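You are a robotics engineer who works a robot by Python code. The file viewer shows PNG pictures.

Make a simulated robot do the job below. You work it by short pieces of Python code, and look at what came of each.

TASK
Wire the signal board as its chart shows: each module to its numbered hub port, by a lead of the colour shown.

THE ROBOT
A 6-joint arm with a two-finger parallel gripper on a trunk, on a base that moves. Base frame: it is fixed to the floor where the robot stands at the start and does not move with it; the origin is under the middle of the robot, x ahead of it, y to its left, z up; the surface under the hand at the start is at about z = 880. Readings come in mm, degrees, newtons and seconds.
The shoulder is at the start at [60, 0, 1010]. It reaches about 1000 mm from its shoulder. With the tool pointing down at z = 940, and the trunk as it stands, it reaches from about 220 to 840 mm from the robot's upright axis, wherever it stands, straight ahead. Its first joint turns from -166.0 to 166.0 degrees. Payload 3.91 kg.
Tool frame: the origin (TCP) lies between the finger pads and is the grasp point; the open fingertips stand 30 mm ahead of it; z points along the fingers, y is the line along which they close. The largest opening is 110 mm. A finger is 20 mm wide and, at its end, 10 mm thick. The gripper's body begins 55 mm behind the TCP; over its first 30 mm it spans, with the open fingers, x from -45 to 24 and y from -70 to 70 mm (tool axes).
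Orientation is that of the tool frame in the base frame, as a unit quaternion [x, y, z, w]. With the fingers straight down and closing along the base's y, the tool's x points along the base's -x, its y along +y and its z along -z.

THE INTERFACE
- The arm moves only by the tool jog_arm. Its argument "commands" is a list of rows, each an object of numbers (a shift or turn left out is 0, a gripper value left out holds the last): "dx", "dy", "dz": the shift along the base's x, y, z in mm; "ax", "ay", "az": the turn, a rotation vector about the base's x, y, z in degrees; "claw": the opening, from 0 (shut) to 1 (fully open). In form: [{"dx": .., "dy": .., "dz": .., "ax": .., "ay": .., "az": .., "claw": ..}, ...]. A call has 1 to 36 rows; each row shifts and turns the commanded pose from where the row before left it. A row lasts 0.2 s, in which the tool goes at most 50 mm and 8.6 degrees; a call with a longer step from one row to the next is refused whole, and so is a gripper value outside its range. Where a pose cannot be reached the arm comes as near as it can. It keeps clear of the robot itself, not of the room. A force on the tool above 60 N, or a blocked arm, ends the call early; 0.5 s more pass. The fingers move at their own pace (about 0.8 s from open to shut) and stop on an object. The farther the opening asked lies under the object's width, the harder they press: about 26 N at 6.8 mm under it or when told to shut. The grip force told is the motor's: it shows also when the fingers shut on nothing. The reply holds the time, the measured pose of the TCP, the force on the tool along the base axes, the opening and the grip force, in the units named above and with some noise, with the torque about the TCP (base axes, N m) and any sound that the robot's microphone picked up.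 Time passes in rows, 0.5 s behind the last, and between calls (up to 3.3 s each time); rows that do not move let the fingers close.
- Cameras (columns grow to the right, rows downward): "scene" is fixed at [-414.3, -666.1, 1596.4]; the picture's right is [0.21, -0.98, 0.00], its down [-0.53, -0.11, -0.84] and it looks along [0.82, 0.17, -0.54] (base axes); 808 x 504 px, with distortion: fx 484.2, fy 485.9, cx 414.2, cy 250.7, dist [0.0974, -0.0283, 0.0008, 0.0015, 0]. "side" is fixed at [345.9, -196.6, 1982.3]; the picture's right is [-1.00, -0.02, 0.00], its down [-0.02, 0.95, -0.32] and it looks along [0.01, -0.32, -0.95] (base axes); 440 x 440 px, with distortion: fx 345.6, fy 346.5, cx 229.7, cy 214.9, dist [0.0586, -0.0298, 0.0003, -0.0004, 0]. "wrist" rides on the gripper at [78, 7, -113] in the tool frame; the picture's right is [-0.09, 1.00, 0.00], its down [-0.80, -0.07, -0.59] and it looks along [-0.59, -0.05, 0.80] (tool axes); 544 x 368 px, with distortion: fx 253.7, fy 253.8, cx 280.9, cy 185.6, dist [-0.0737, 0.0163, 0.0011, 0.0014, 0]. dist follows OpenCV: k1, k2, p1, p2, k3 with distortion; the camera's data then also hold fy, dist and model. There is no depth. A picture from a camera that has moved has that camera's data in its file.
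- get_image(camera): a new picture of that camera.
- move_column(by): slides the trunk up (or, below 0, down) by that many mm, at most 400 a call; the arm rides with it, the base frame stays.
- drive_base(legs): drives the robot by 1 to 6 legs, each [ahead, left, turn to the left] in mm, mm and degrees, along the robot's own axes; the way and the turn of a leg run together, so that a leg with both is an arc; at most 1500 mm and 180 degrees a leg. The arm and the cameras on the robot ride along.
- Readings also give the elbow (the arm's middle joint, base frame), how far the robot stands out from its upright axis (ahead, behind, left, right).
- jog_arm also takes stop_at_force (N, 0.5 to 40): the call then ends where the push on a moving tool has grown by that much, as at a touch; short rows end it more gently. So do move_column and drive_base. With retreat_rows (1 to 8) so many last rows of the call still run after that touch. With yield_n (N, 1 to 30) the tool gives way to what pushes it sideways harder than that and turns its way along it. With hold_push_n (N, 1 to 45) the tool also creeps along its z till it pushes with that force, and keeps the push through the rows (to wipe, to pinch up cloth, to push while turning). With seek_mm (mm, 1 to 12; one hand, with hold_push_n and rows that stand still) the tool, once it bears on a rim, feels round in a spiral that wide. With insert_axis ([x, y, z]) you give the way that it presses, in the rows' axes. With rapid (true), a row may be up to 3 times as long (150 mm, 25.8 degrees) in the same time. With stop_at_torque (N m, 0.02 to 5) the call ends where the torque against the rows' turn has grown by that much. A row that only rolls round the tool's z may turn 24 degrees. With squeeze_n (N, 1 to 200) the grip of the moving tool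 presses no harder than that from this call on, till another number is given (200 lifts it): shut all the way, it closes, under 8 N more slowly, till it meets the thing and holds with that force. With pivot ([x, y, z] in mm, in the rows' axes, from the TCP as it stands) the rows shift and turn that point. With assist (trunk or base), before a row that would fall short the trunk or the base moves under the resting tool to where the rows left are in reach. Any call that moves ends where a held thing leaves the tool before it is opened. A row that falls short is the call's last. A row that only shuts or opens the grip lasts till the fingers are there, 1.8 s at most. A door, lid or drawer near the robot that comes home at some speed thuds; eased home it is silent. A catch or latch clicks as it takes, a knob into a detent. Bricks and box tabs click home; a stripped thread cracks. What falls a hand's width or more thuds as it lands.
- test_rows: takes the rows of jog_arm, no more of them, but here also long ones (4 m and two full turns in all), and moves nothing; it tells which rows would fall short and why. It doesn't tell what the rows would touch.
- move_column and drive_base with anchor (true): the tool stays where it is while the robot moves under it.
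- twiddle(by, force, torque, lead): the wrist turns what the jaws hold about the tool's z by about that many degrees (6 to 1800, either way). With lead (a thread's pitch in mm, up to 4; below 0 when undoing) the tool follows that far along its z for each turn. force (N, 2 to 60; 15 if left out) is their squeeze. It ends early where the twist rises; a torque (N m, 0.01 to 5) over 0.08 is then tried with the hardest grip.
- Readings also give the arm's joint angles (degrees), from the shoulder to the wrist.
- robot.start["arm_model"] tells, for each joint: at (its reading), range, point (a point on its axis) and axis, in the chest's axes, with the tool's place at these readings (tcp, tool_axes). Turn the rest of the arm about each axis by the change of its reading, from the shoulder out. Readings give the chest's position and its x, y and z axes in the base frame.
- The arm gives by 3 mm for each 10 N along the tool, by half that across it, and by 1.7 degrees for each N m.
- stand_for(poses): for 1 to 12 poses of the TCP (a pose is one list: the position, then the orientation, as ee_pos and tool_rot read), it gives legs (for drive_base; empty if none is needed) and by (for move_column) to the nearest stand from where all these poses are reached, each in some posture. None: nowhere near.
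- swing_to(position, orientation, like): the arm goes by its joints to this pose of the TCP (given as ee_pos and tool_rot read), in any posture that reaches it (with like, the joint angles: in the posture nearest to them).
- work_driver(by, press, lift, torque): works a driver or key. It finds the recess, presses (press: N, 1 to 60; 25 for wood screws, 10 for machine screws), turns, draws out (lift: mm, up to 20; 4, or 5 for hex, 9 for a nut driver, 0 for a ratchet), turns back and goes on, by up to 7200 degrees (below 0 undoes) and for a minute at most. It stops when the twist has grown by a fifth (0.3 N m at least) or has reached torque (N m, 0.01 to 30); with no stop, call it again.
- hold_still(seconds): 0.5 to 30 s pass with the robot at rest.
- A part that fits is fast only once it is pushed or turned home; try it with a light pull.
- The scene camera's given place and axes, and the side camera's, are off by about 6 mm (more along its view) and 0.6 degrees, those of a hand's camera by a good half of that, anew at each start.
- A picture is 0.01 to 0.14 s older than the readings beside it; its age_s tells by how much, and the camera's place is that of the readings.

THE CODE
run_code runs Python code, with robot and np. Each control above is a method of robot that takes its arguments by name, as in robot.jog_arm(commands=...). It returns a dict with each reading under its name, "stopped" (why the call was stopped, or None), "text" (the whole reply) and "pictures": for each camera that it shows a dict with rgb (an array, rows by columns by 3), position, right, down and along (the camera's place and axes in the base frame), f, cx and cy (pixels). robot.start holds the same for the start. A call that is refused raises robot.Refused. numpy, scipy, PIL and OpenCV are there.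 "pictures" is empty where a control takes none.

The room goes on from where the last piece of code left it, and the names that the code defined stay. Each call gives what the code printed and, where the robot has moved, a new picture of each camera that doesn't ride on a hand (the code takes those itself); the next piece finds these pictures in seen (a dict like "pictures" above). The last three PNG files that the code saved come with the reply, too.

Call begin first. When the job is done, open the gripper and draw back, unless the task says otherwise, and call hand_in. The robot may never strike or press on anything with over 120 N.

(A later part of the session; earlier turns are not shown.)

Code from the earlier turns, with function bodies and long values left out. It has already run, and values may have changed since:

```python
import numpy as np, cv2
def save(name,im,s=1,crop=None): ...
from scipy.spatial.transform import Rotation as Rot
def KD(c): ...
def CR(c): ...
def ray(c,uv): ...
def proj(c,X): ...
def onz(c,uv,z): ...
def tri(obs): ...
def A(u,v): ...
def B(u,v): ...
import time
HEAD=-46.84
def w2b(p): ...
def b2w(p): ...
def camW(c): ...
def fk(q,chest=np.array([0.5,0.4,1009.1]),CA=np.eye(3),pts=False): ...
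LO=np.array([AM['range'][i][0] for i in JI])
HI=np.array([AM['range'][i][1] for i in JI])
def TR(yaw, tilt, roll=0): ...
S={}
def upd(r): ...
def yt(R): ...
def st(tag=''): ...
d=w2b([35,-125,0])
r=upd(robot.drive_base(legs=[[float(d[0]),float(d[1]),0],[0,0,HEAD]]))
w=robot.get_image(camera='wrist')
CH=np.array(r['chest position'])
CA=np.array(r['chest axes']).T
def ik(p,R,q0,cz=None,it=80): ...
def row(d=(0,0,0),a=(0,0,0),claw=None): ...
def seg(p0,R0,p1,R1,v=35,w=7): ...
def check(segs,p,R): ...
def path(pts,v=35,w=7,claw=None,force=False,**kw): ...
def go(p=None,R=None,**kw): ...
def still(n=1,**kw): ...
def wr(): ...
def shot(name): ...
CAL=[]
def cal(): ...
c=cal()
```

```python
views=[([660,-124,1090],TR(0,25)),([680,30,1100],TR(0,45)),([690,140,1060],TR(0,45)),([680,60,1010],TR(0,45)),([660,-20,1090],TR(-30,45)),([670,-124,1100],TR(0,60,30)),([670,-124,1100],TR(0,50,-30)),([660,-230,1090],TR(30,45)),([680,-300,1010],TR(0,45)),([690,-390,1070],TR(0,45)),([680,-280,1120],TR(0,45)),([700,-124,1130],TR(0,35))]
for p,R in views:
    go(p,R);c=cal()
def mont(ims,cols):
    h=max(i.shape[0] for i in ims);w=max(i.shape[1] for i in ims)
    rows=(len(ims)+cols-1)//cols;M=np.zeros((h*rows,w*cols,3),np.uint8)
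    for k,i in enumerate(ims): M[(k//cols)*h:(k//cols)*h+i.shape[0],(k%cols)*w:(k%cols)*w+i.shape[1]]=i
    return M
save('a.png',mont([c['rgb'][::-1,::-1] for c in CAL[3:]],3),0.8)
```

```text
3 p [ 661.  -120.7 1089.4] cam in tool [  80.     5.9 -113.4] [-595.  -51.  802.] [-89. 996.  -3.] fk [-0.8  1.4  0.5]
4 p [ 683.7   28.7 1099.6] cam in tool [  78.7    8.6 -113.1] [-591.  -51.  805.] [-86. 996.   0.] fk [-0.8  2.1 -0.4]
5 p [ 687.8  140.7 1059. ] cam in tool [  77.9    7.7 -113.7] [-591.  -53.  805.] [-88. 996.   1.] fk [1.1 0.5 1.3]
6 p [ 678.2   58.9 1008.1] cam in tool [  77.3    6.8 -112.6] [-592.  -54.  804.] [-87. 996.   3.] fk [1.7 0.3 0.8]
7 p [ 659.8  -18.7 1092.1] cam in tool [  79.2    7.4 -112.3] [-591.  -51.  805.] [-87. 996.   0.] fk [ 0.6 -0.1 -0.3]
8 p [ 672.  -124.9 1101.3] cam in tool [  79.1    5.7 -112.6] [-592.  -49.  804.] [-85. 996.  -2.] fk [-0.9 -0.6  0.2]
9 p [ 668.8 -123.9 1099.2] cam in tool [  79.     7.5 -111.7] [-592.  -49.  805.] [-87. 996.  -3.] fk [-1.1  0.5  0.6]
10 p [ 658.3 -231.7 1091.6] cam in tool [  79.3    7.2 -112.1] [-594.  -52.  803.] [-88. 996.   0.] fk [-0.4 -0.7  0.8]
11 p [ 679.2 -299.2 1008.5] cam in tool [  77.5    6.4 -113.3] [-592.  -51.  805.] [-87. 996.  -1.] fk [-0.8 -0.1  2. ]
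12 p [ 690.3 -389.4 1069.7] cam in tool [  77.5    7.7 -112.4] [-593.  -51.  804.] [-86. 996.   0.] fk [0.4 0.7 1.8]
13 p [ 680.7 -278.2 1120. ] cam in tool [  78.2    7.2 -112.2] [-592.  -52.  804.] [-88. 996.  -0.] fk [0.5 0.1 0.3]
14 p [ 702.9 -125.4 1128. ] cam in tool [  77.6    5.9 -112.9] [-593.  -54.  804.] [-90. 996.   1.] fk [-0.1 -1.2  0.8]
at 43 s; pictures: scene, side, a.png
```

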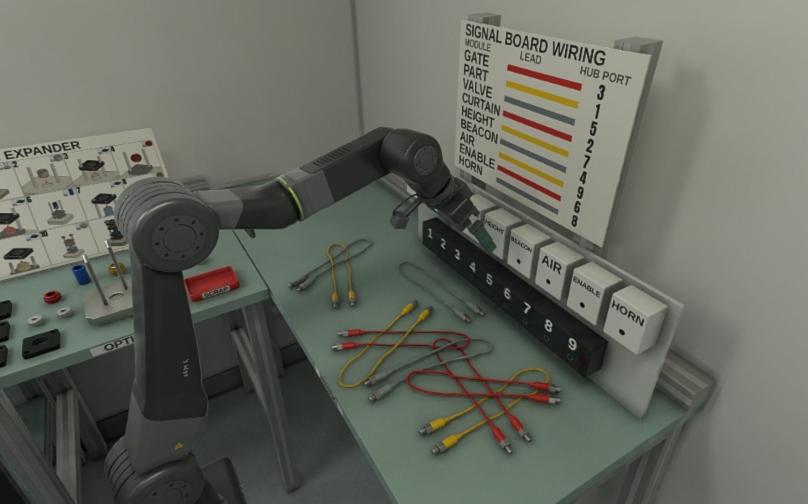

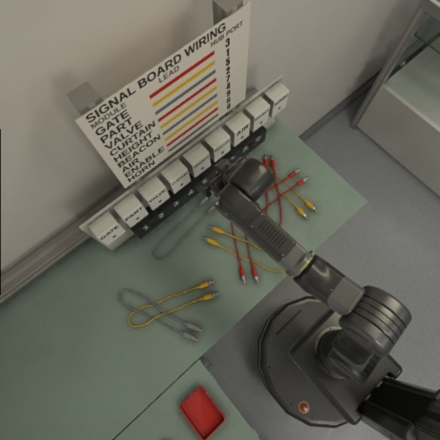

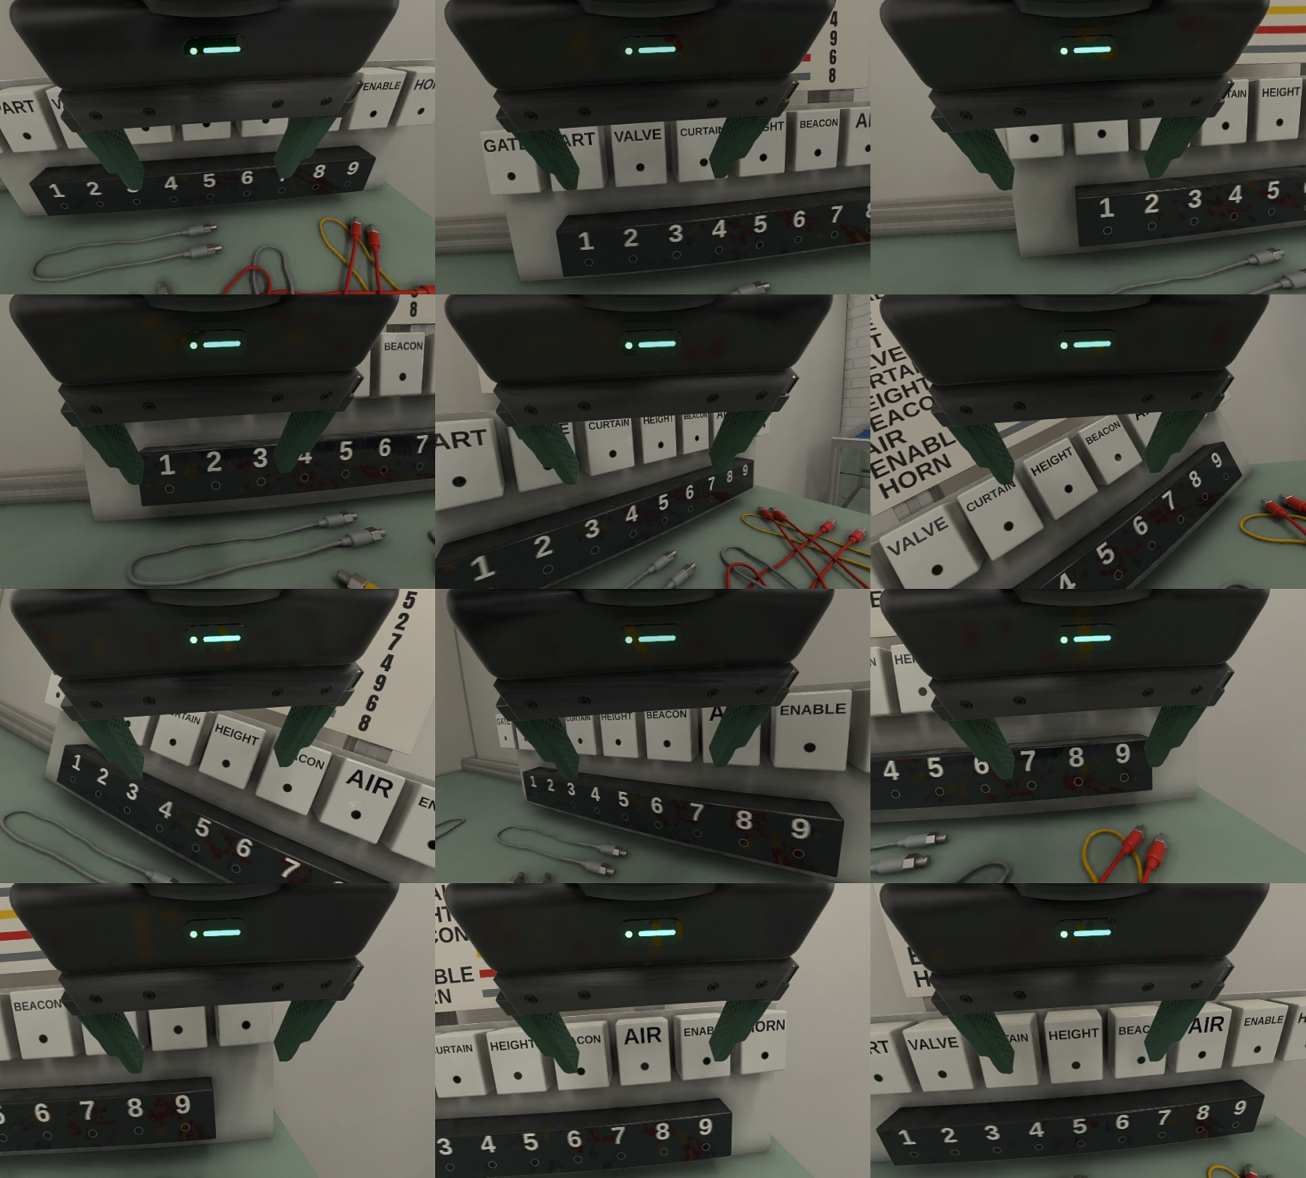

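```python
from scipy.optimize import least_squares
from scipy import ndimage as ndi
def F2(u,v,s=2): # flipped, scaled picture coords -> raw
    return (543-((u+.5)/s-.5),367-((v+.5)/s-.5))
print(tri([(CAL[0],F2(516,443)),(CAL[1],F2(512,400))]))
print(tri([(CAL[0],F2(528,621)),(CAL[1],F2(529,634)),(CAL[2],F2(518,450))]))
print(tri([(CAL[0],F2(178,645)),(CAL[1],F2(80,666)),(CAL[2],F2(98,479))]))
print(tri([(CAL[0],F2(857,582)),(CAL[1],F2(945,581)),(CAL[2],F2(912,414))]))
def rectify(c,o,ex,ey,nx,ny,res):
    gx,gy=np.meshgrid((np.arange(nx)-(nx-1)/2)*res,(np.arange(ny)-(ny-1)/2)*res)
    X=np.array(o,float)+gx[...,None]*np.array(ex,float)+gy[...,None]*np.array(ey,float)
    Xc=(X-c['position'])@CR(c).T
    x=Xc[...,0]/Xc[...,2];y=Xc[...,1]/Xc[...,2];r2=x*x+y*y;k1,k2,p1,p2,k3=c['dist']
    f=1+k1*r2+k2*r2*r2
    u=c['f']*(x*f+2*p1*x*y+p2*(r2+2*x*x))+c['cx'];v=c['fy']*(y*f+p1*(r2+2*y*y)+2*p2*x*y)+c['cy']
    bad=(Xc[...,2]<5)|(r2>2.6);u[bad]=-10;v[bad]=-10
    return cv2.remap(c['rgb'],u.astype(np.float32),v.astype(np.float32),cv2.INTER_CUBIC)
save('a.png',mont([rectify(CAL[i],(771,-124,1020),(0,-1,0),(0,0,-1),1400,400,0.5) for i in (0,1,2)],1))
```

```text
(array([ 782. , -125.1, 1061. ]), [np.float64(0.5053478883391737), np.float64(0.665969258868212)])
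(array([ 784.1, -124.9,  936.8]), [np.float64(1.1497272854670921), np.float64(0.20478517675185492), np.float64(1.2124674696104079)])
(array([782.4, 103.7, 938.8]), [np.float64(0.8923634035267598), np.float64(0.6804481908256481), np.float64(1.30881734274693)])
(array([ 786.4, -361.4,  935. ]), [np.float64(0.7650527378132872), np.float64(1.3397593171741706), np.float64(1.8086302868907402)])
at 43 s; pictures: a.png
```

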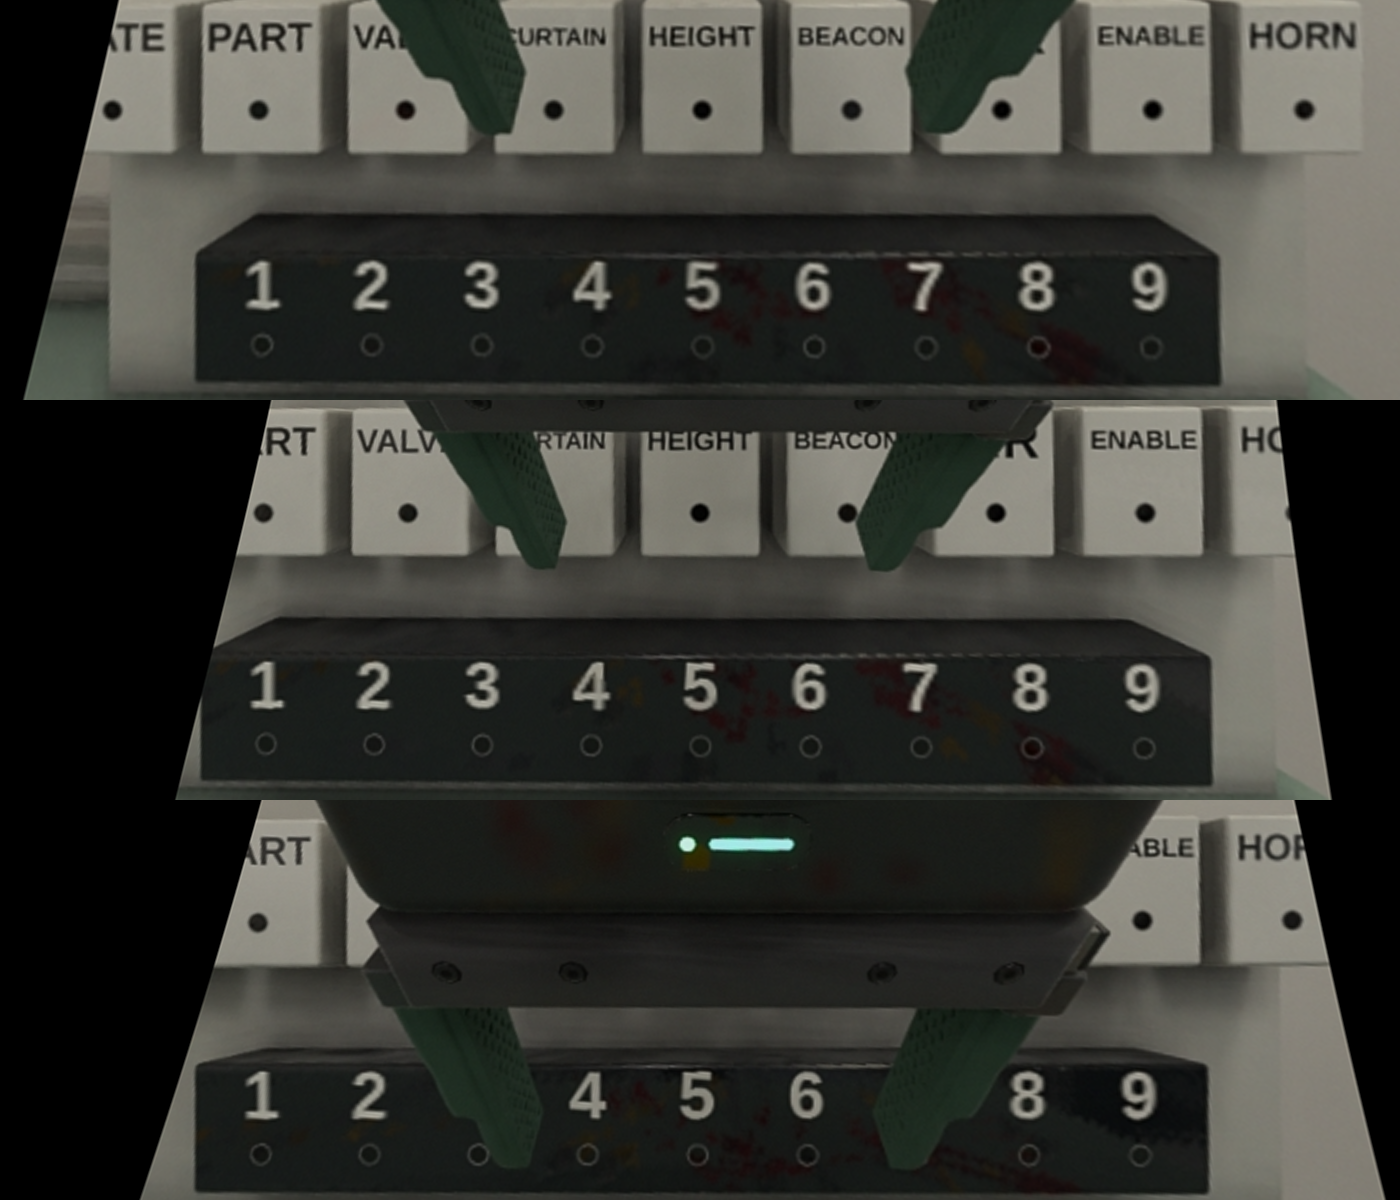

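```python
SOCK=np.array([[783,-125+77.6*(4-i),1061] for i in range(9)]+[[784,-127+58*(4-i),937] for i in range(9)],float)
res_=0.25
gx,gy=np.meshgrid((np.arange(65)-32)*res_,(np.arange(65)-32)*res_);rr=np.hypot(gx,gy)
TM=ndi.gaussian_filter((rr>4.9).astype(np.float32),2.5)
TH=ndi.gaussian_filter(((rr>4.6)&(rr<5.8)).astype(np.float32),2.5)
def detect(c,X,hub,half=9):
    n=int(65+2*half/res_)
    im=rectify(c,X,(0,-1,0),(0,0,-1),n,n,res_).astype(np.float32)
    g=im[...,1] if hub else im.mean(2)
    if (im.sum(2)==0).mean()>0.1: return None,0
    m=cv2.matchTemplate(g,TH if hub else TM,cv2.TM_CCOEFF_NORMED)
    j,i=np.unravel_index(m.argmax(),m.shape)
    if not(0<i<m.shape[1]-1 and 0<j<m.shape[0]-1): return None,0
    di=0.5*(m[j,i-1]-m[j,i+1])/(m[j,i-1]-2*m[j,i]+m[j,i+1]);dj=0.5*(m[j-1,i]-m[j+1,i])/(m[j-1,i]-2*m[j,i]+m[j+1,i])
    h=(m.shape[0]-1)/2
    Y=np.array(X)+np.array([0,-(i+di-h)*res_,-(j+dj-h)*res_])
    return Y,m.max()
OBS=[]
for k,c in enumerate(CAL):
    for s in range(18):
        Y,sc_=detect(c,SOCK[s],s>=9)
        if Y is not None and sc_>(0.7 if s>=9 else 0.93): OBS.append((k,s,proj(c,Y)))
print(len(OBS),np.bincount([o[1] for o in OBS]),np.bincount([o[0] for o in OBS]))
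def fix(c,e):
    c=dict(c);M=CR(c)
    c['position']=np.array(c['position'])+e[:3]@M
    M2=Rot.from_rotvec(e[3:6],degrees=True).as_matrix()@M
    c['right'],c['down'],c['along']=M2;return c
def resid(x,per=False):
    e=x[:6];X=x[6:60].reshape(18,3);out=[]
    cs=[fix(c,e+(x[60+6*k:66+6*k] if per else 0)) for k,c in enumerate(CAL)]
    for k in range(len(CAL)):
        oo=[o for o in OBS if o[0]==k]
        out.append((proj(cs[k],X[[o[1] for o in oo]])-np.array([o[2] for o in oo])).ravel()/0.2)
    out.append(e/np.array([4,4,4,.4,.4,.4]))
    if per: out.append((x[60:].reshape(-1,6)/np.array([.8,.8,.8,.1,.1,.1])).ravel())
    return np.concatenate(out)
x0=np.r_[np.zeros(6),SOCK.ravel()]
s1=least_squares(resid,x0,loss='soft_l1')
print('rms px',np.sqrt(np.mean(s1.fun[:-6]**2))*0.2,'e',np.round(s1.x[:6],2).tolist());print(s1.x[6:].reshape(18,3))
s2=least_squares(resid,np.r_[s1.x,np.zeros(6*len(CAL))],args=(True,),loss='soft_l1')
print('rms px',np.sqrt(np.mean(s2.fun[:2*len(OBS)]**2))*0.2,'e',np.round(s2.x[:6],2).tolist());print(s2.x[6:60].reshape(18,3));print(s2.x[60:].reshape(-1,6).std(0).tolist())
```

```text
165 [ 4  5  5  8 11  9  5  8  5  9 11 12 13 14 14 12 10 10] [17 13 11 12 12  9  8 10  9 11 13  7  7 12 14]
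rms px 0.5786046269459272 e [-0.88, 1.06, -6.65, 0.41, -0.44, -0.07]
[[ 780.   189.6 1064.6]
 [ 780.3  111.5 1064.5]
 [ 781.7   34.2 1064.1]
 [ 779.5  -44.7 1064.5]
 [ 779.3 -122.9 1064.6]
 [ 778.2 -200.5 1064.7]
 [ 778.6 -279.1 1064.8]
 [ 777.5 -356.3 1064.8]
 [ 776.7 -433.9 1064.9]
 [ 780.1  109.2  941.2]
 [ 779.9   51.2  941.2]
 [ 779.7   -6.9  941.3]
 [ 779.6  -65.   941.4]
 [ 779.3 -123.   941.5]
 [ 778.8 -180.9  941.7]
 [ 778.5 -239.   942.1]
 [ 778.  -296.7  942.1]
 [ 777.9 -354.5  942.2]]
rms px 0.04535534829876977 e [-0.34, 1.4, -6.57, 0.42, -0.41, -0.07]
[[ 780.2  189.4 1065.1]
 [ 779.8  111.5 1065.2]
 [ 779.5   33.5 1065.2]
 [ 779.4  -44.5 1065.1]
 [ 779.1 -122.5 1065.1]
 [ 778.8 -200.4 1065.1]
 [ 778.6 -278.4 1065.1]
 [ 778.3 -356.3 1065.2]
 [ 778.1 -434.3 1065.2]
 [ 779.8  109.4  942.1]
 [ 779.7   51.4  942.1]
 [ 779.5   -6.6  942.1]
 [ 779.4  -64.6  942.2]
 [ 779.  -122.5  942.2]
 [ 779.  -180.5  942.1]
 [ 778.8 -238.5  942.2]
 [ 778.7 -296.4  942.2]
 [ 778.4 -354.4  942.3]]
[0.5606794045653154, 0.45139236787030407, 0.31053325123971637, 0.025744743767136972, 0.03419724404336279, 0.04575979071750191]
at 43 s; pictures: none, as the robot has not moved
```

```python
E=s2.x[:6].copy();SOCK=s2.x[6:60].reshape(18,3).copy()
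for i in range(18):
    SOCK[i,2]=1065.1 if i<9 else 942.2
    SOCK[i,1]=-122.5+(78*(4-i) if i<9 else 58*(13-i))
    SOCK[i,0]=779.15+0.003*(SOCK[i,1]+122.5)
CT=np.mean([c['R'].T@(c['position']-c['p']) for c in CAL],0)
RC=Rot.from_matrix([CR(c)@c['R'] for c in CAL]).mean().as_matrix()
print(CT,RC*1000)
def eye():
    c=wr();R=CR(c).T@RC;p=c['position']-R@CT
    c=fix(c,E);c['p']=p;c['R']=R;c['gap']=S['gap'];S['p']=p;S['R']=R;S['c']=c
    return c
def up(c): return np.ascontiguousarray(c['rgb'][::-1,::-1])
def top(c,x0,x1,y0,y1,z=885,res=0.5,grid=50):
    nx=int((y1-y0)/res);ny=int((x1-x0)/res)
    im=rectify(c,((x0+x1)/2,(y0+y1)/2,z),(0,-1,0),(-1,0,0),nx,ny,res).copy()
    return deco(im,x0,x1,y0,y1,res,grid)
def deco(im,x0,x1,y0,y1,res,grid):
    if grid:
        for x in np.arange(np.ceil(x0/grid)*grid,x1,grid):
            for y in np.arange(np.ceil(y0/grid)*grid,y1,grid):
                cv2.drawMarker(im,(int(round((y1-y)/res-.5)),int(round((x1-x)/res-.5))),(0,255,255),cv2.MARKER_CROSS,5,1)
            cv2.putText(im,'%d'%x,(2,int((x1-x)/res)+4),0,0.4,(255,255,255),1)
        for y in np.arange(np.ceil(y0/grid)*grid,y1,grid):
            cv2.putText(im,'%d'%y,(int((y1-y)/res)-14,11),0,0.4,(255,255,255),1)
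    return im
V=[]
go([640,-124,1100],TR(0,20))
for p,R in [([700,-100,960],TR(0,10)),([660,-110,950],TR(0,20)),([720,-60,990],TR(0,10))]:
    go(p,R);V.append(eye());st()
save('a.png',up(V[0]),2);save('b.png',up(V[1]),2)
save('c.png',mont([top(c,650,770,-170,-30,885,0.25,20) for c in V],2))
```

```text
[  78.5    7.1 -112.6] [[ -87.3  996.2   -0.2]
 [-801.   -70.3 -594.5]
 [-592.2  -51.7  804.1]]
 t=46 p [ 699.8 -102.   961.6] ytb [-0.4 10.5  0.2] F [0.3 0.  0.5] gap 110.1 grip 0.2 q [-8. 35. 59. -2. 75.  9.] cz 859.4 
 t=47 p [ 660.9 -110.8  949.7] ytb [ 0.2 19.9 -0.2] F [-0.6 -0.4  0.7] gap 110.1 grip 0.0 q [-9. 27. 76. -4. 58. 10.] cz 859.4 
 t=48 p [719.4 -59.7 989.8] ytb [ 0.1  9.7 -0.2] F [-0.8 -0.7  0.7] gap 110.1 grip 0.1 q [-12.  38.  50.  -2.  82.  12.] cz 859.4
at 48 s; pictures: scene, side, a.png, b.png, c.png
```

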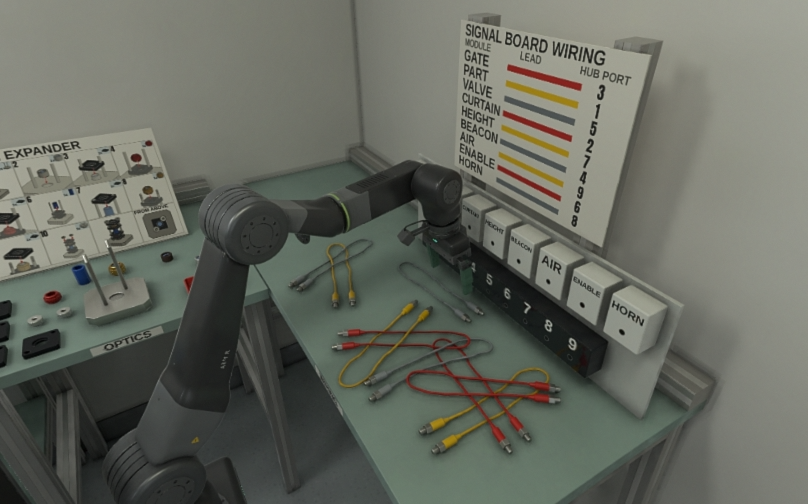

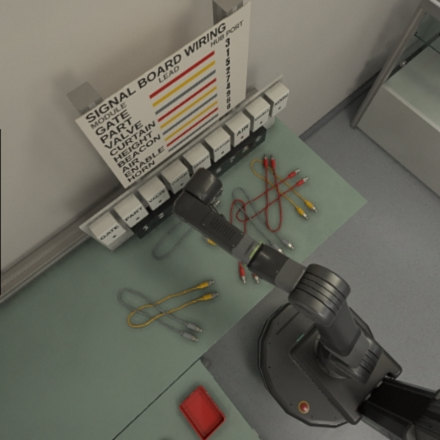

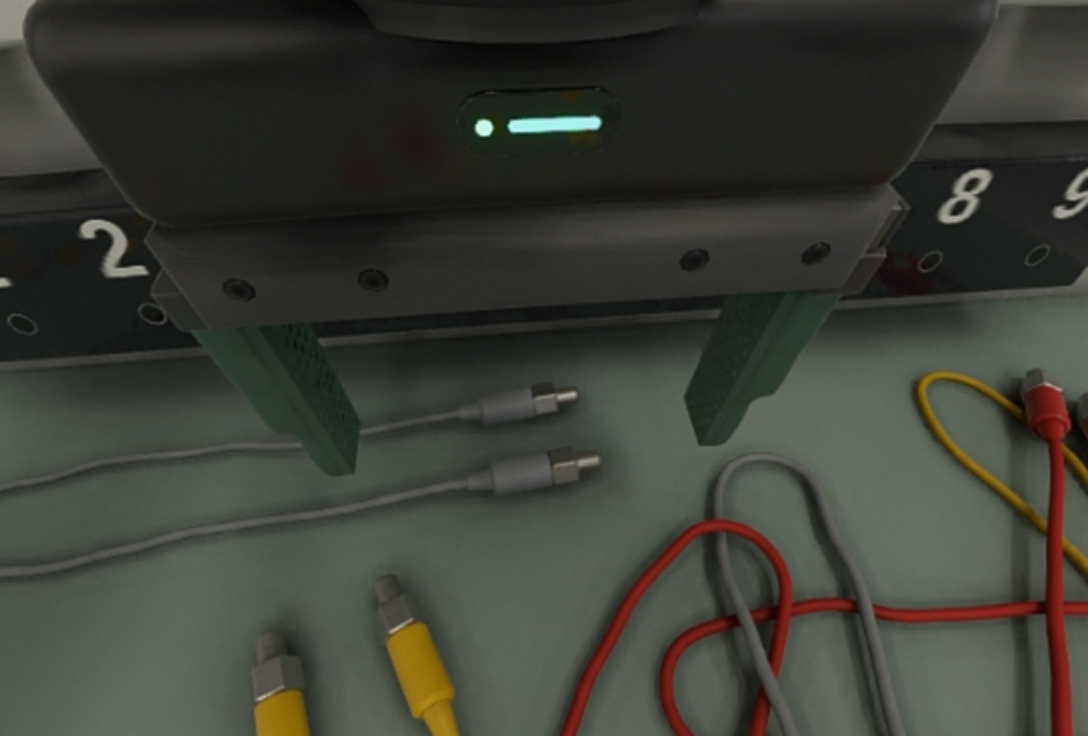

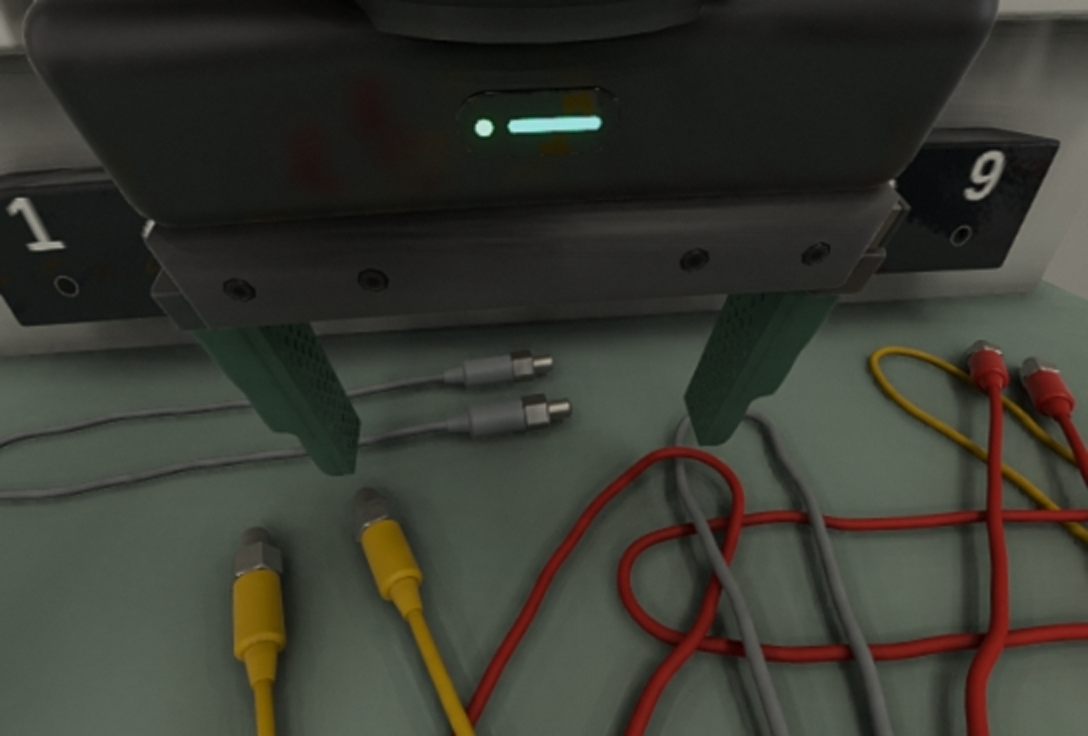

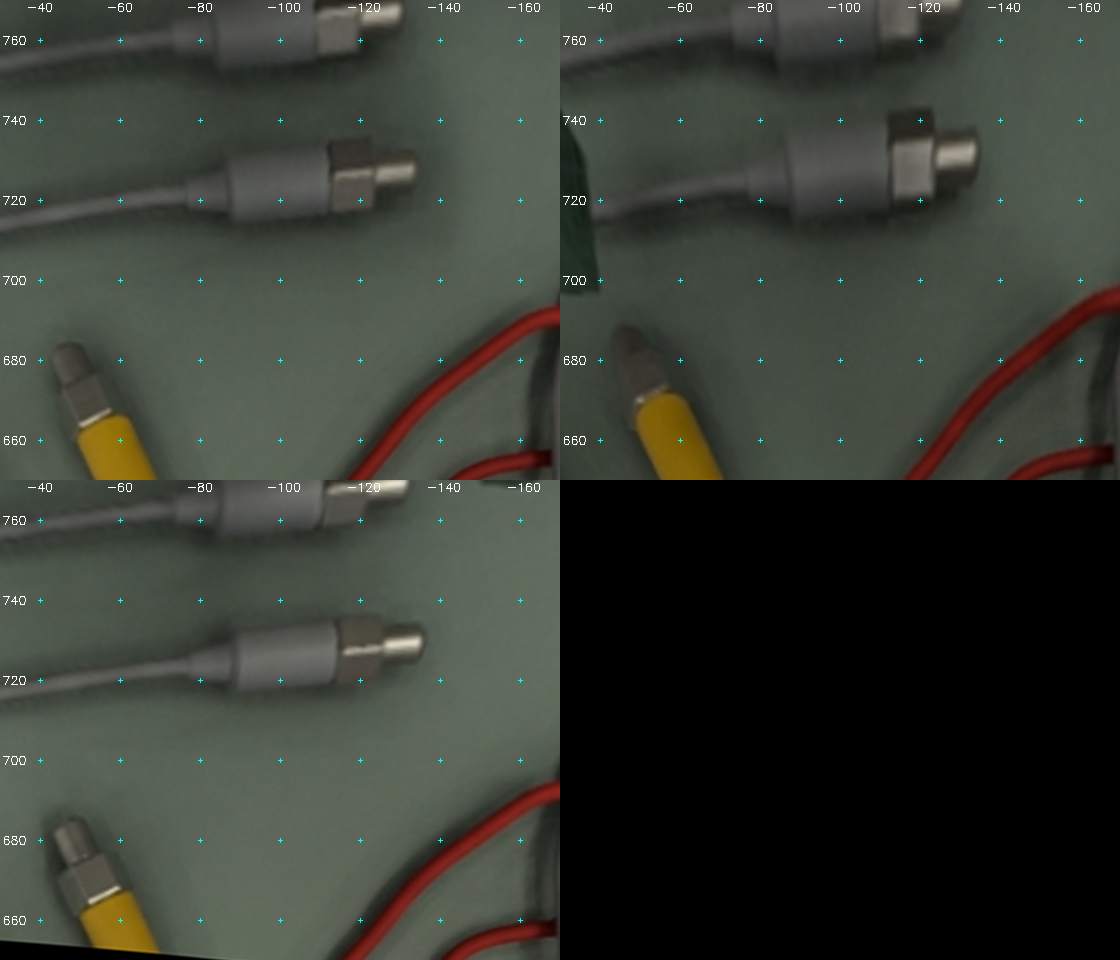

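```python
# mask of the gripper in the wrist picture (fully open)
stack=np.array([c['rgb'] for c in CAL+V]).astype(np.float32)
def gmask():
    m=np.full((368,544),255,np.uint8)
    poly=np.array([(15,0),(15,50),(140,235),(145,300),(185,335),(255,430),(325,482),(362,482),(368,415),(325,330),(715,305),(676,398),(695,452),(730,450),(790,395),(845,305),(895,280),(918,200),(905,175),(1008,20),(1008,0)],float)
    pp=np.array([F2(*p) for p in poly]).round().astype(np.int32)
    cv2.fillPoly(m,[pp],0);m[:2]=0;m[-2:]=0;m[:,:2]=0;m[:,-2:]=0
    return m
GM=gmask()
def mosaic(cs,x0,x1,y0,y1,z=885,res=0.6,grid=50):
    nx=int((y1-y0)/res);ny=int((x1-x0)/res);o=((x0+x1)/2,(y0+y1)/2,z)
    gy,gx=np.meshgrid(o[1]-(np.arange(nx)-(nx-1)/2)*res,o[0]-(np.arange(ny)-(ny-1)/2)*res)
    best=np.full((ny,nx),1e9);out=np.zeros((ny,nx,3),np.uint8)
    for c in cs:
        im=rectify(c,o,(0,-1,0),(-1,0,0),nx,ny,res)
        cm=dict(c);cm['rgb']=GM
        m=rectify(cm,o,(0,-1,0),(-1,0,0),nx,ny,res)>250
        d=np.hypot(gx-c['position'][0],gy-c['position'][1]);d[~m]=1e10
        k=d<best;out[k]=im[k];best[k]=d[k]
    out=np.clip(out*1.35,0,255).astype(np.uint8)
    return deco(out,x0,x1,y0,y1,res,grid)
go([680,-60,1000],TR(0,10))
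V=[]
for x,t,ys in [(680,0,(170,-100,-370)),(590,-10,(-370,-230,-100,30,170)),(490,-10,(190,30,-100,-230,-370))]:
    for y in ys:
        go([x,y,1000],TR(0,t),v=45);V.append(eye())
st()
save('a.png',mosaic(V,380,800,-520,320,res=0.55))
```

```text
t=69 p [ 493.9 -371.1 1000.9] ytb [  0.1 -10.   -0.1] F [ 0.9 -0.1  0. ] gap 110.1 grip 0.1 q [ 23.  25.  68.  -4.  96. -22.] cz 860.0
at 69 s; pictures: scene, side, a.png
```

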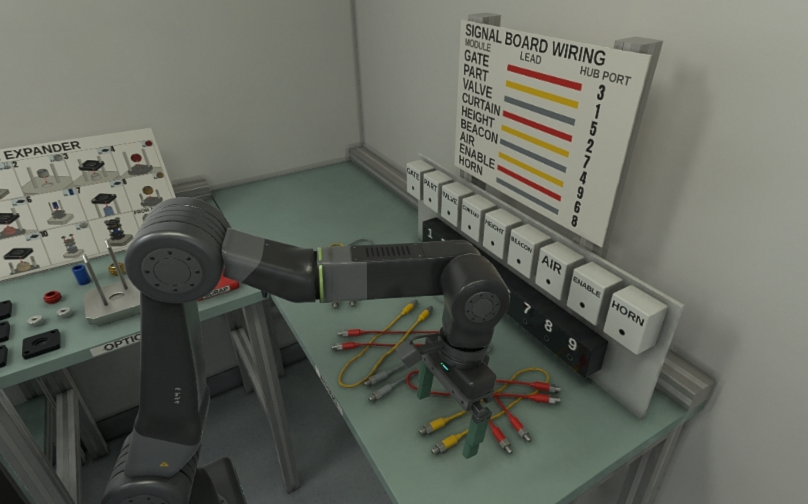

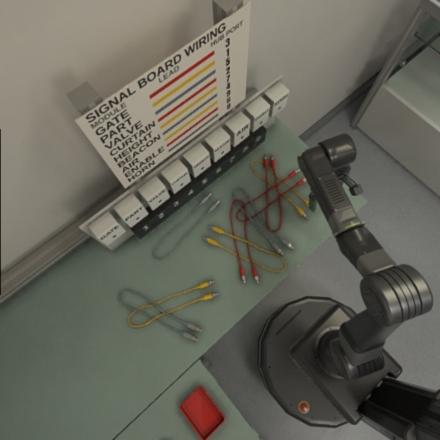

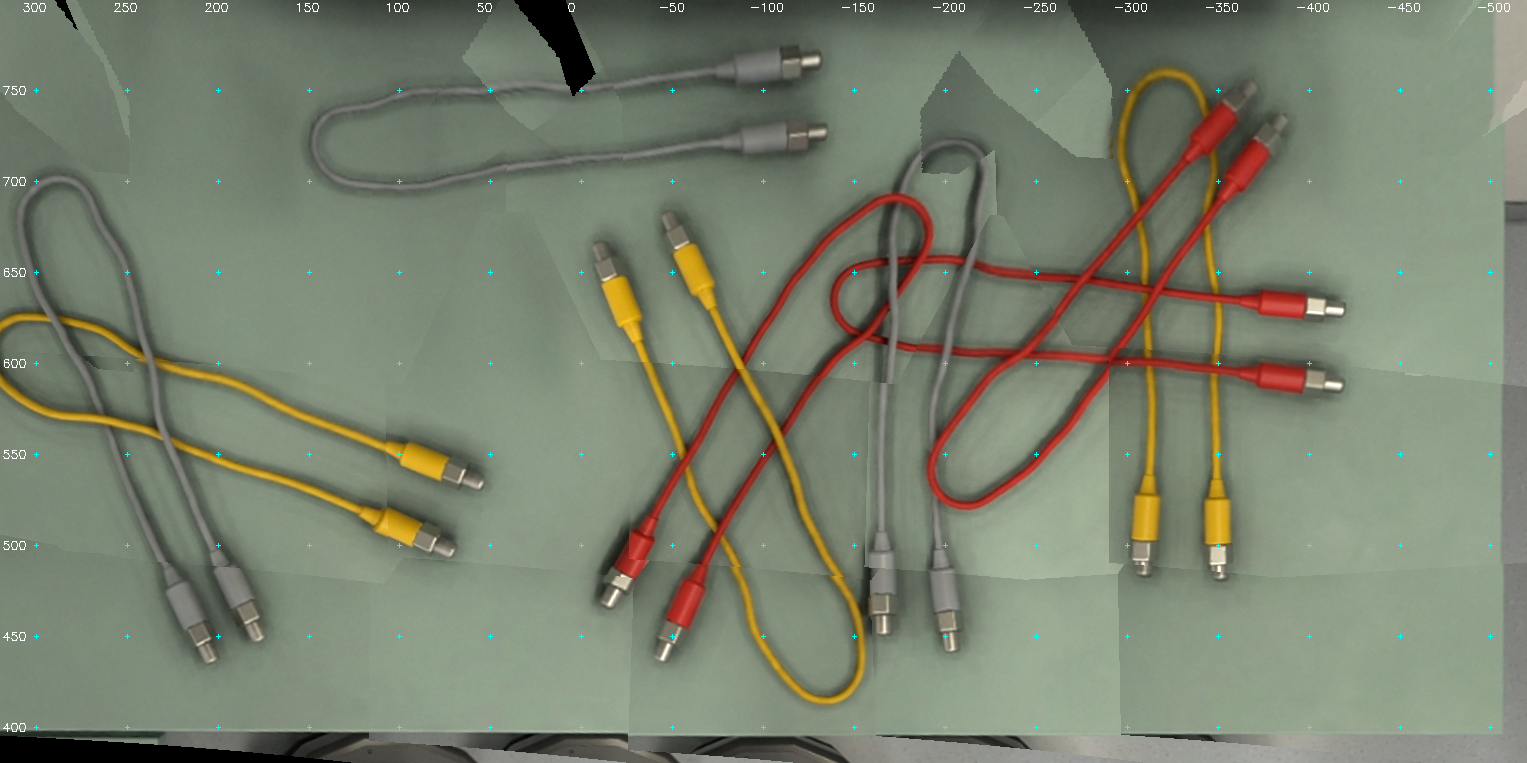

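```python
def camT(c):
    d=dict(c);R=c['R']
    d['position']=R.T@(c['position']-c['p'])
    for k in('right','down','along'): d[k]=R.T@c[k]
    return d
cT=camT(V[2]);print(cT['position'])
ims=[]
for y in (55,-55):
    im=rectify(cT,(0,y,0),(1,0,0),(0,0,1),300,500,0.2).copy()
    for x in range(-20,21,10):
        for z in range(-40,41,10): cv2.drawMarker(im,(int(150+x*5),int(250+z*5)),(0,255,255),cv2.MARKER_CROSS,5,1)
    ims.append(np.clip(im*1.6,0,255).astype(np.uint8))
im=rectify(cT,(10,0,0),(0,1,0),(0,0,1),850,500,0.2).copy()
for y in range(-80,81,5):
    for z in range(-40,41,10): cv2.drawMarker(im,(int(425+y*5),int(250+z*5)),(0,255,255),cv2.MARKER_CROSS,5,1)
save('a.png',np.hstack(ims+[np.clip(im*1.6,0,255).astype(np.uint8)]))
go([600,-400,1000],TR(0,0));go([460,-430,940],TR(0,0),claw=0.25);eye();st()
r=go([460,-430,900],None,v=2,stop_at_force=4);eye();st()
upd(robot.hold_still(seconds=0.5));st()
go([460,-430,1000]);eye();st()
```

```text
[  81.3    7.  -118.7]
 t=73 p [ 461.2 -428.7  942. ] ytb [0.1 0.2 0.1] F [-0.3  0.7  0.1] gap 27.8 grip 0.0 q [ 32.  24.  78.   0.  78. -32.] cz 860.0 
!! t=77 p [ 459.  -431.2  909.9] ytb [0.1 0.1 0. ] F [-0.6  0.1  0.1] gap 27.8 grip 0.0 q [ 33.  26.  81.   0.  73. -32.] cz 859.9 STOP:stopped in row 19: the force on the tool changed by as much as was asked; the commanded pose now lies on the row's line, as far along as the tool got
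 t=77 p [ 459.9 -431.5  909.6] ytb [0.1 0.1 0.1] F [-0.6  0.1  0.1] gap 27.8 grip 0.0 q [ 33.  26.  81.   0.  73. -32.] cz 859.9 STOP:stopped in row 19: the force on the tool changed by as much as was asked; the commanded pose now lies on the row's line, as far along as the tool got
 t=78 p [ 459.  -431.2  910. ] ytb [0.1 0.1 0. ] F [ 0.8 -0.3 -0.7] gap 27.8 grip 0.0 q [ 33.  26.  81.   0.  73. -32.] cz 860.0 
 t=79 p [ 460.4 -428.3  999.6] ytb [0.1 0.2 0. ] F [-0.6  0.3 -0.5] gap 27.8 grip 0.1 q [ 32.  22.  72.   0.  86. -32.] cz 859.9
at 79 s; pictures: scene, side, a.png
```

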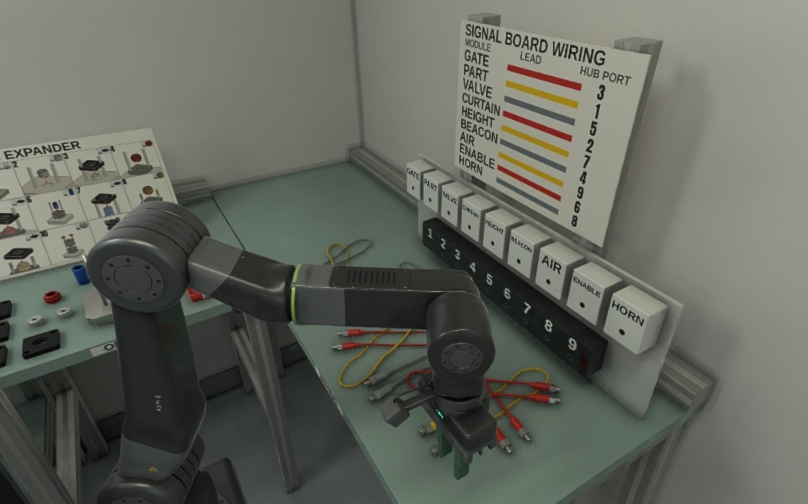

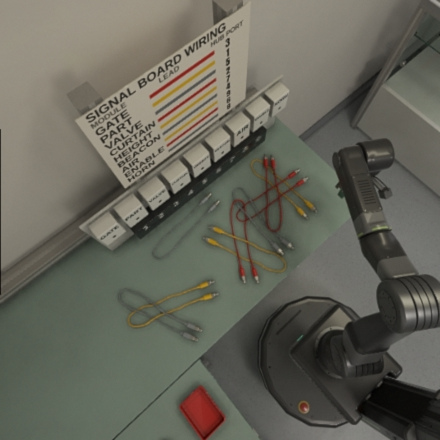

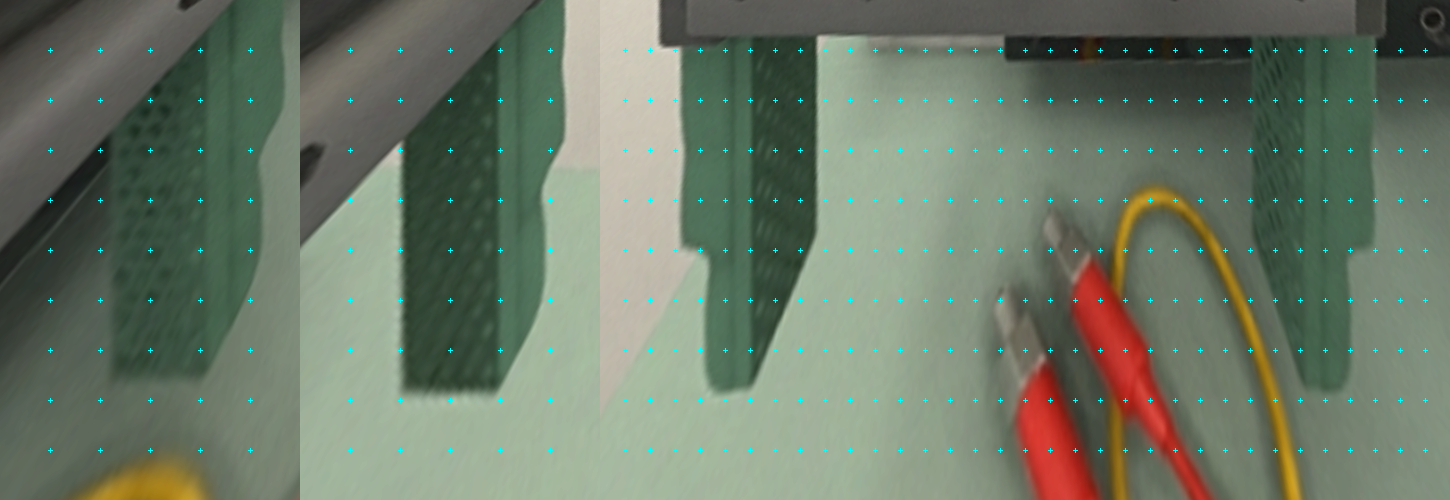

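```python
ZA=889.5
def best_view(cs,x,y):
    b=None
    for c in cs:
        uv=proj(c,(x,y,ZA))
        if 10<uv[0]<534 and 10<uv[1]<358 and GM[int(uv[1]),int(uv[0])]:
            d=np.hypot(x-c['position'][0],y-c['position'][1])
            if b is None or d<b[0]: b=(d,c)
    return b[1]
ims=[]
for x,y in [(610,-390),(645,-35),(520,85),(510,-330)]:
    c=best_view(V,x,y);print(c['position'])
    ims.append(top(c,x-45,x+45,y-45,y+45,ZA,0.15,10))
save('a.png',mont(ims,2))
```

```text
[ 603.9 -365.2 1121.1]
[ 596.8  -95.8 1116.9]
[ 532.4   38.8 1129.3]
[ 527.2 -358.5 1130.7]
at 79 s; pictures: a.png
```

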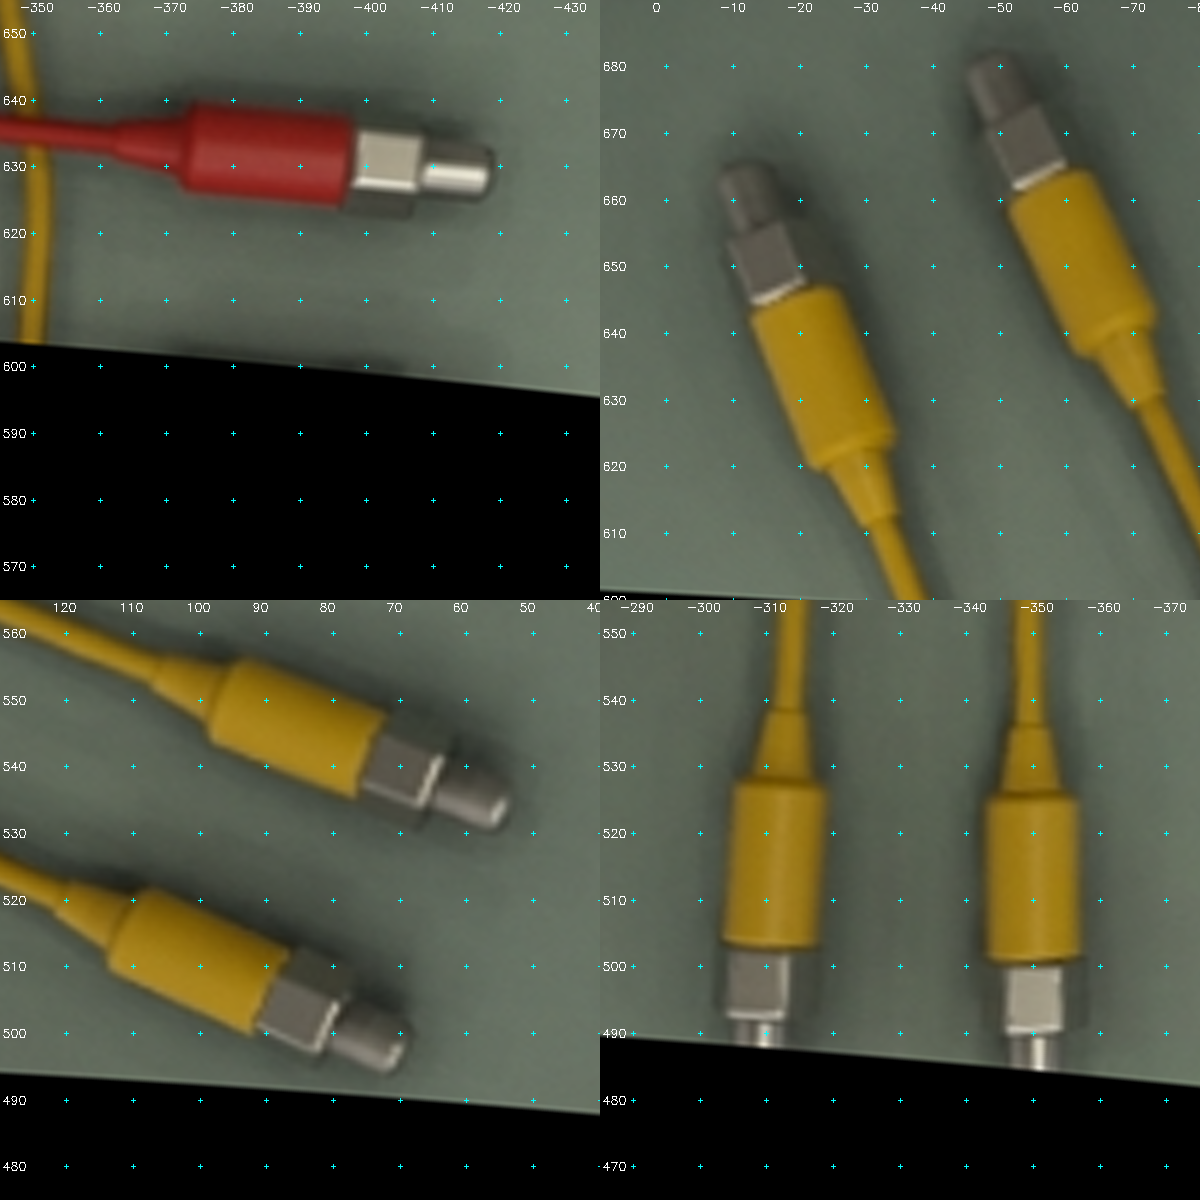

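```python
from scipy.optimize import minimize
SECT=[(0,1.2,3,4),(1.2,11,4,4),(11,21.7,7.4,7.4),(21.7,46.7,6.9,6.9),(46.7,57.5,4.5,3)]
ang=np.linspace(0,2*np.pi,20,endpoint=False)
def hv(h,p=0):
    h=np.radians(h);p=np.radians(p);return np.array([np.cos(h)*np.cos(p),np.sin(h)*np.cos(p),np.sin(p)])
def hulls(c,ctr,a):
    # ctr: centre of the body (34 mm behind the tip); a: unit vector toward the tip
    e1=np.cross(a,[0.1,0.2,1]);e1/=np.linalg.norm(e1);e2=np.cross(a,e1)
    ring=np.outer(np.cos(ang),e1)+np.outer(np.sin(ang),e2)
    X=np.vstack([np.vstack([ctr+(34-s0)*a+r0*ring,ctr+(34-s1)*a+r1*ring]) for s0,s1,r0,r1 in SECT])
    uv=proj(c,X).reshape(len(SECT),-1,2)
    return [cv2.convexHull(u.astype(np.float32))[:,0] for u in uv]
def feat(c):
    im=cv2.GaussianBlur(c['rgb'].astype(np.float32),(0,0),0.6)
    R,G,B=im[...,0],im[...,1],im[...,2]
    t=(G-R)/(G+R+10)
    fg=np.clip((0.04-t)/0.03,0,1)
    sat=(R-B)/(R+G+B+10)
    return fg,sat,t
def render(hs,idx,box,k=4):
    x0,y0,x1,y1=box;m=np.zeros(((y1-y0)*k,(x1-x0)*k),np.uint8)
    for i in idx: cv2.fillConvexPoly(m,np.round((((hs[i]-[x0,y0])+.5)*k-.5)*16).astype(np.int32),255,cv2.LINE_8,4)
    return cv2.resize(m,(x1-x0,y1-y0),interpolation=cv2.INTER_AREA).astype(np.float32)/255
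def colmap(c,col):
    fg,sat,t=feat(c)
    if col=='y': return np.clip((sat-0.17)/0.16,0,1)*(t>-0.3),fg
    if col=='r': return np.clip((-t-0.12)/0.22,0,1),fg
    return None,fg
def fitplug(c,x,y,h,col,z=ZA,wide=6,pitch=0):
    cm,fg=colmap(c,col)
    hs=hulls(c,np.array([x,y,z]),hv(h,pitch));al=np.vstack(hs)
    box=(max(0,int(al[:,0].min()-28)),max(0,int(al[:,1].min()-28)),min(544,int(al[:,0].max()+28)),min(368,int(al[:,1].max()+28)))
    sl=np.s_[box[1]:box[3],box[0]:box[2]]
    def cost(v):
        hs=hulls(c,np.array([v[0],v[1],z]),hv(v[2],pitch))
        m=render(hs,range(5),box);J=(m*(1-2*fg[sl])).sum()
        if cm is not None: J=0.4*J+(render(hs,(3,4),box)*(1-2*cm[sl])).sum()
        return J
    cand=sorted([(cost((x+i,y+j,h+k)),(x+i,y+j,h+k)) for i in(-wide,0,wide) for j in(-wide,0,wide) for k in(-12,0,12)])[:3]
    rs=[minimize(cost,v,method='Nelder-Mead',options=dict(initial_simplex=np.array(v)+np.vstack([np.zeros(3),np.diag([3,3,8])]),xatol=0.05,fatol=0.05)) for _,v in cand]
    r=min(rs,key=lambda r:r.fun)
    return r.x
def overlay(c,ctr,a,half=45,s=4,gain=1.4):
    hs=hulls(c,np.array(ctr,float),a);u,v=proj(c,ctr)
    M=np.array([[-s,0,half*s+s*u],[0,-s,half*s+s*v]],float)
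    im=np.clip(cv2.warpAffine(c['rgb'],M,(2*half*s,2*half*s),flags=cv2.INTER_CUBIC)*gain,0,255).astype(np.uint8)
    for hh in hs: cv2.polylines(im,[np.round((hh@M[:,:2].T+M[:,2])*16).astype(np.int32)],True,(0,255,255),1,cv2.LINE_AA,4)
    return im
PL={'G1a':(725,-101,-83),'G1b':(762,-98,-83),'G2a':(478,190,-157),'G2b':(468,218,-157),'Y1a':(546,85,-110),'Y1b':(511,100,-113),'Y2a':(652,-62,23),'Y2b':(634,-23,20),'R1a':(495,-30,152),'R1b':(469,-56,155),'G3a':(487,-165,180),'G3b':(475,-200,-175),'R2a':(632,-385,-95),'R2b':(591,-385,-95),'R3a':(727,-347,-42),'R3b':(709,-365,-40),'Y3a':(515,-311,178),'Y3b':(513,-350,180)}
ims=[];t0=time.time()
for k,(x,y,h) in PL.items():
    c=best_view(V,x+30*np.cos(np.radians(h))*(abs(h)>140),y);v=fitplug(c,x,y,h,k[0].lower());PL[k]=v;print(k,v,end='; ')
    ims.append(overlay(c,(v[0],v[1],ZA),hv(v[2]),40,3))
print(time.time()-t0)
save('a.png',mont(ims,6))
```

```text
G1a [ 721.2 -100.2  -84.4]; G1b [760. -97. -84.]; G2a [ 477.6  191.6 -155.4]; G2b [ 466.3  216.9 -154. ]; Y1a [ 546.4   86.8 -112.4]; Y1b [ 511.9  101.3 -114.2]; Y2a [649.5 -62.9  25.5]; Y2b [632.3 -24.2  21.8]; R1a [493.9 -30.  152.4]; R1b [467.4 -58.2 155.5]; G3a [ 483.6 -166.4  179.5]; G3b [ 474.9 -199.9 -172.8]; R2a [ 631.8 -384.3  -95.6]; R2b [ 590.9 -383.5  -97.1]; R3a [ 725.6 -347.3  -42.1]; R3b [ 705.7 -365.   -37.2]; Y3a [ 518.4 -313.1  175.8]; Y3b [ 516.6 -351.2  180.7]; 5.148729562759399
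at 79 s; pictures: a.png
```

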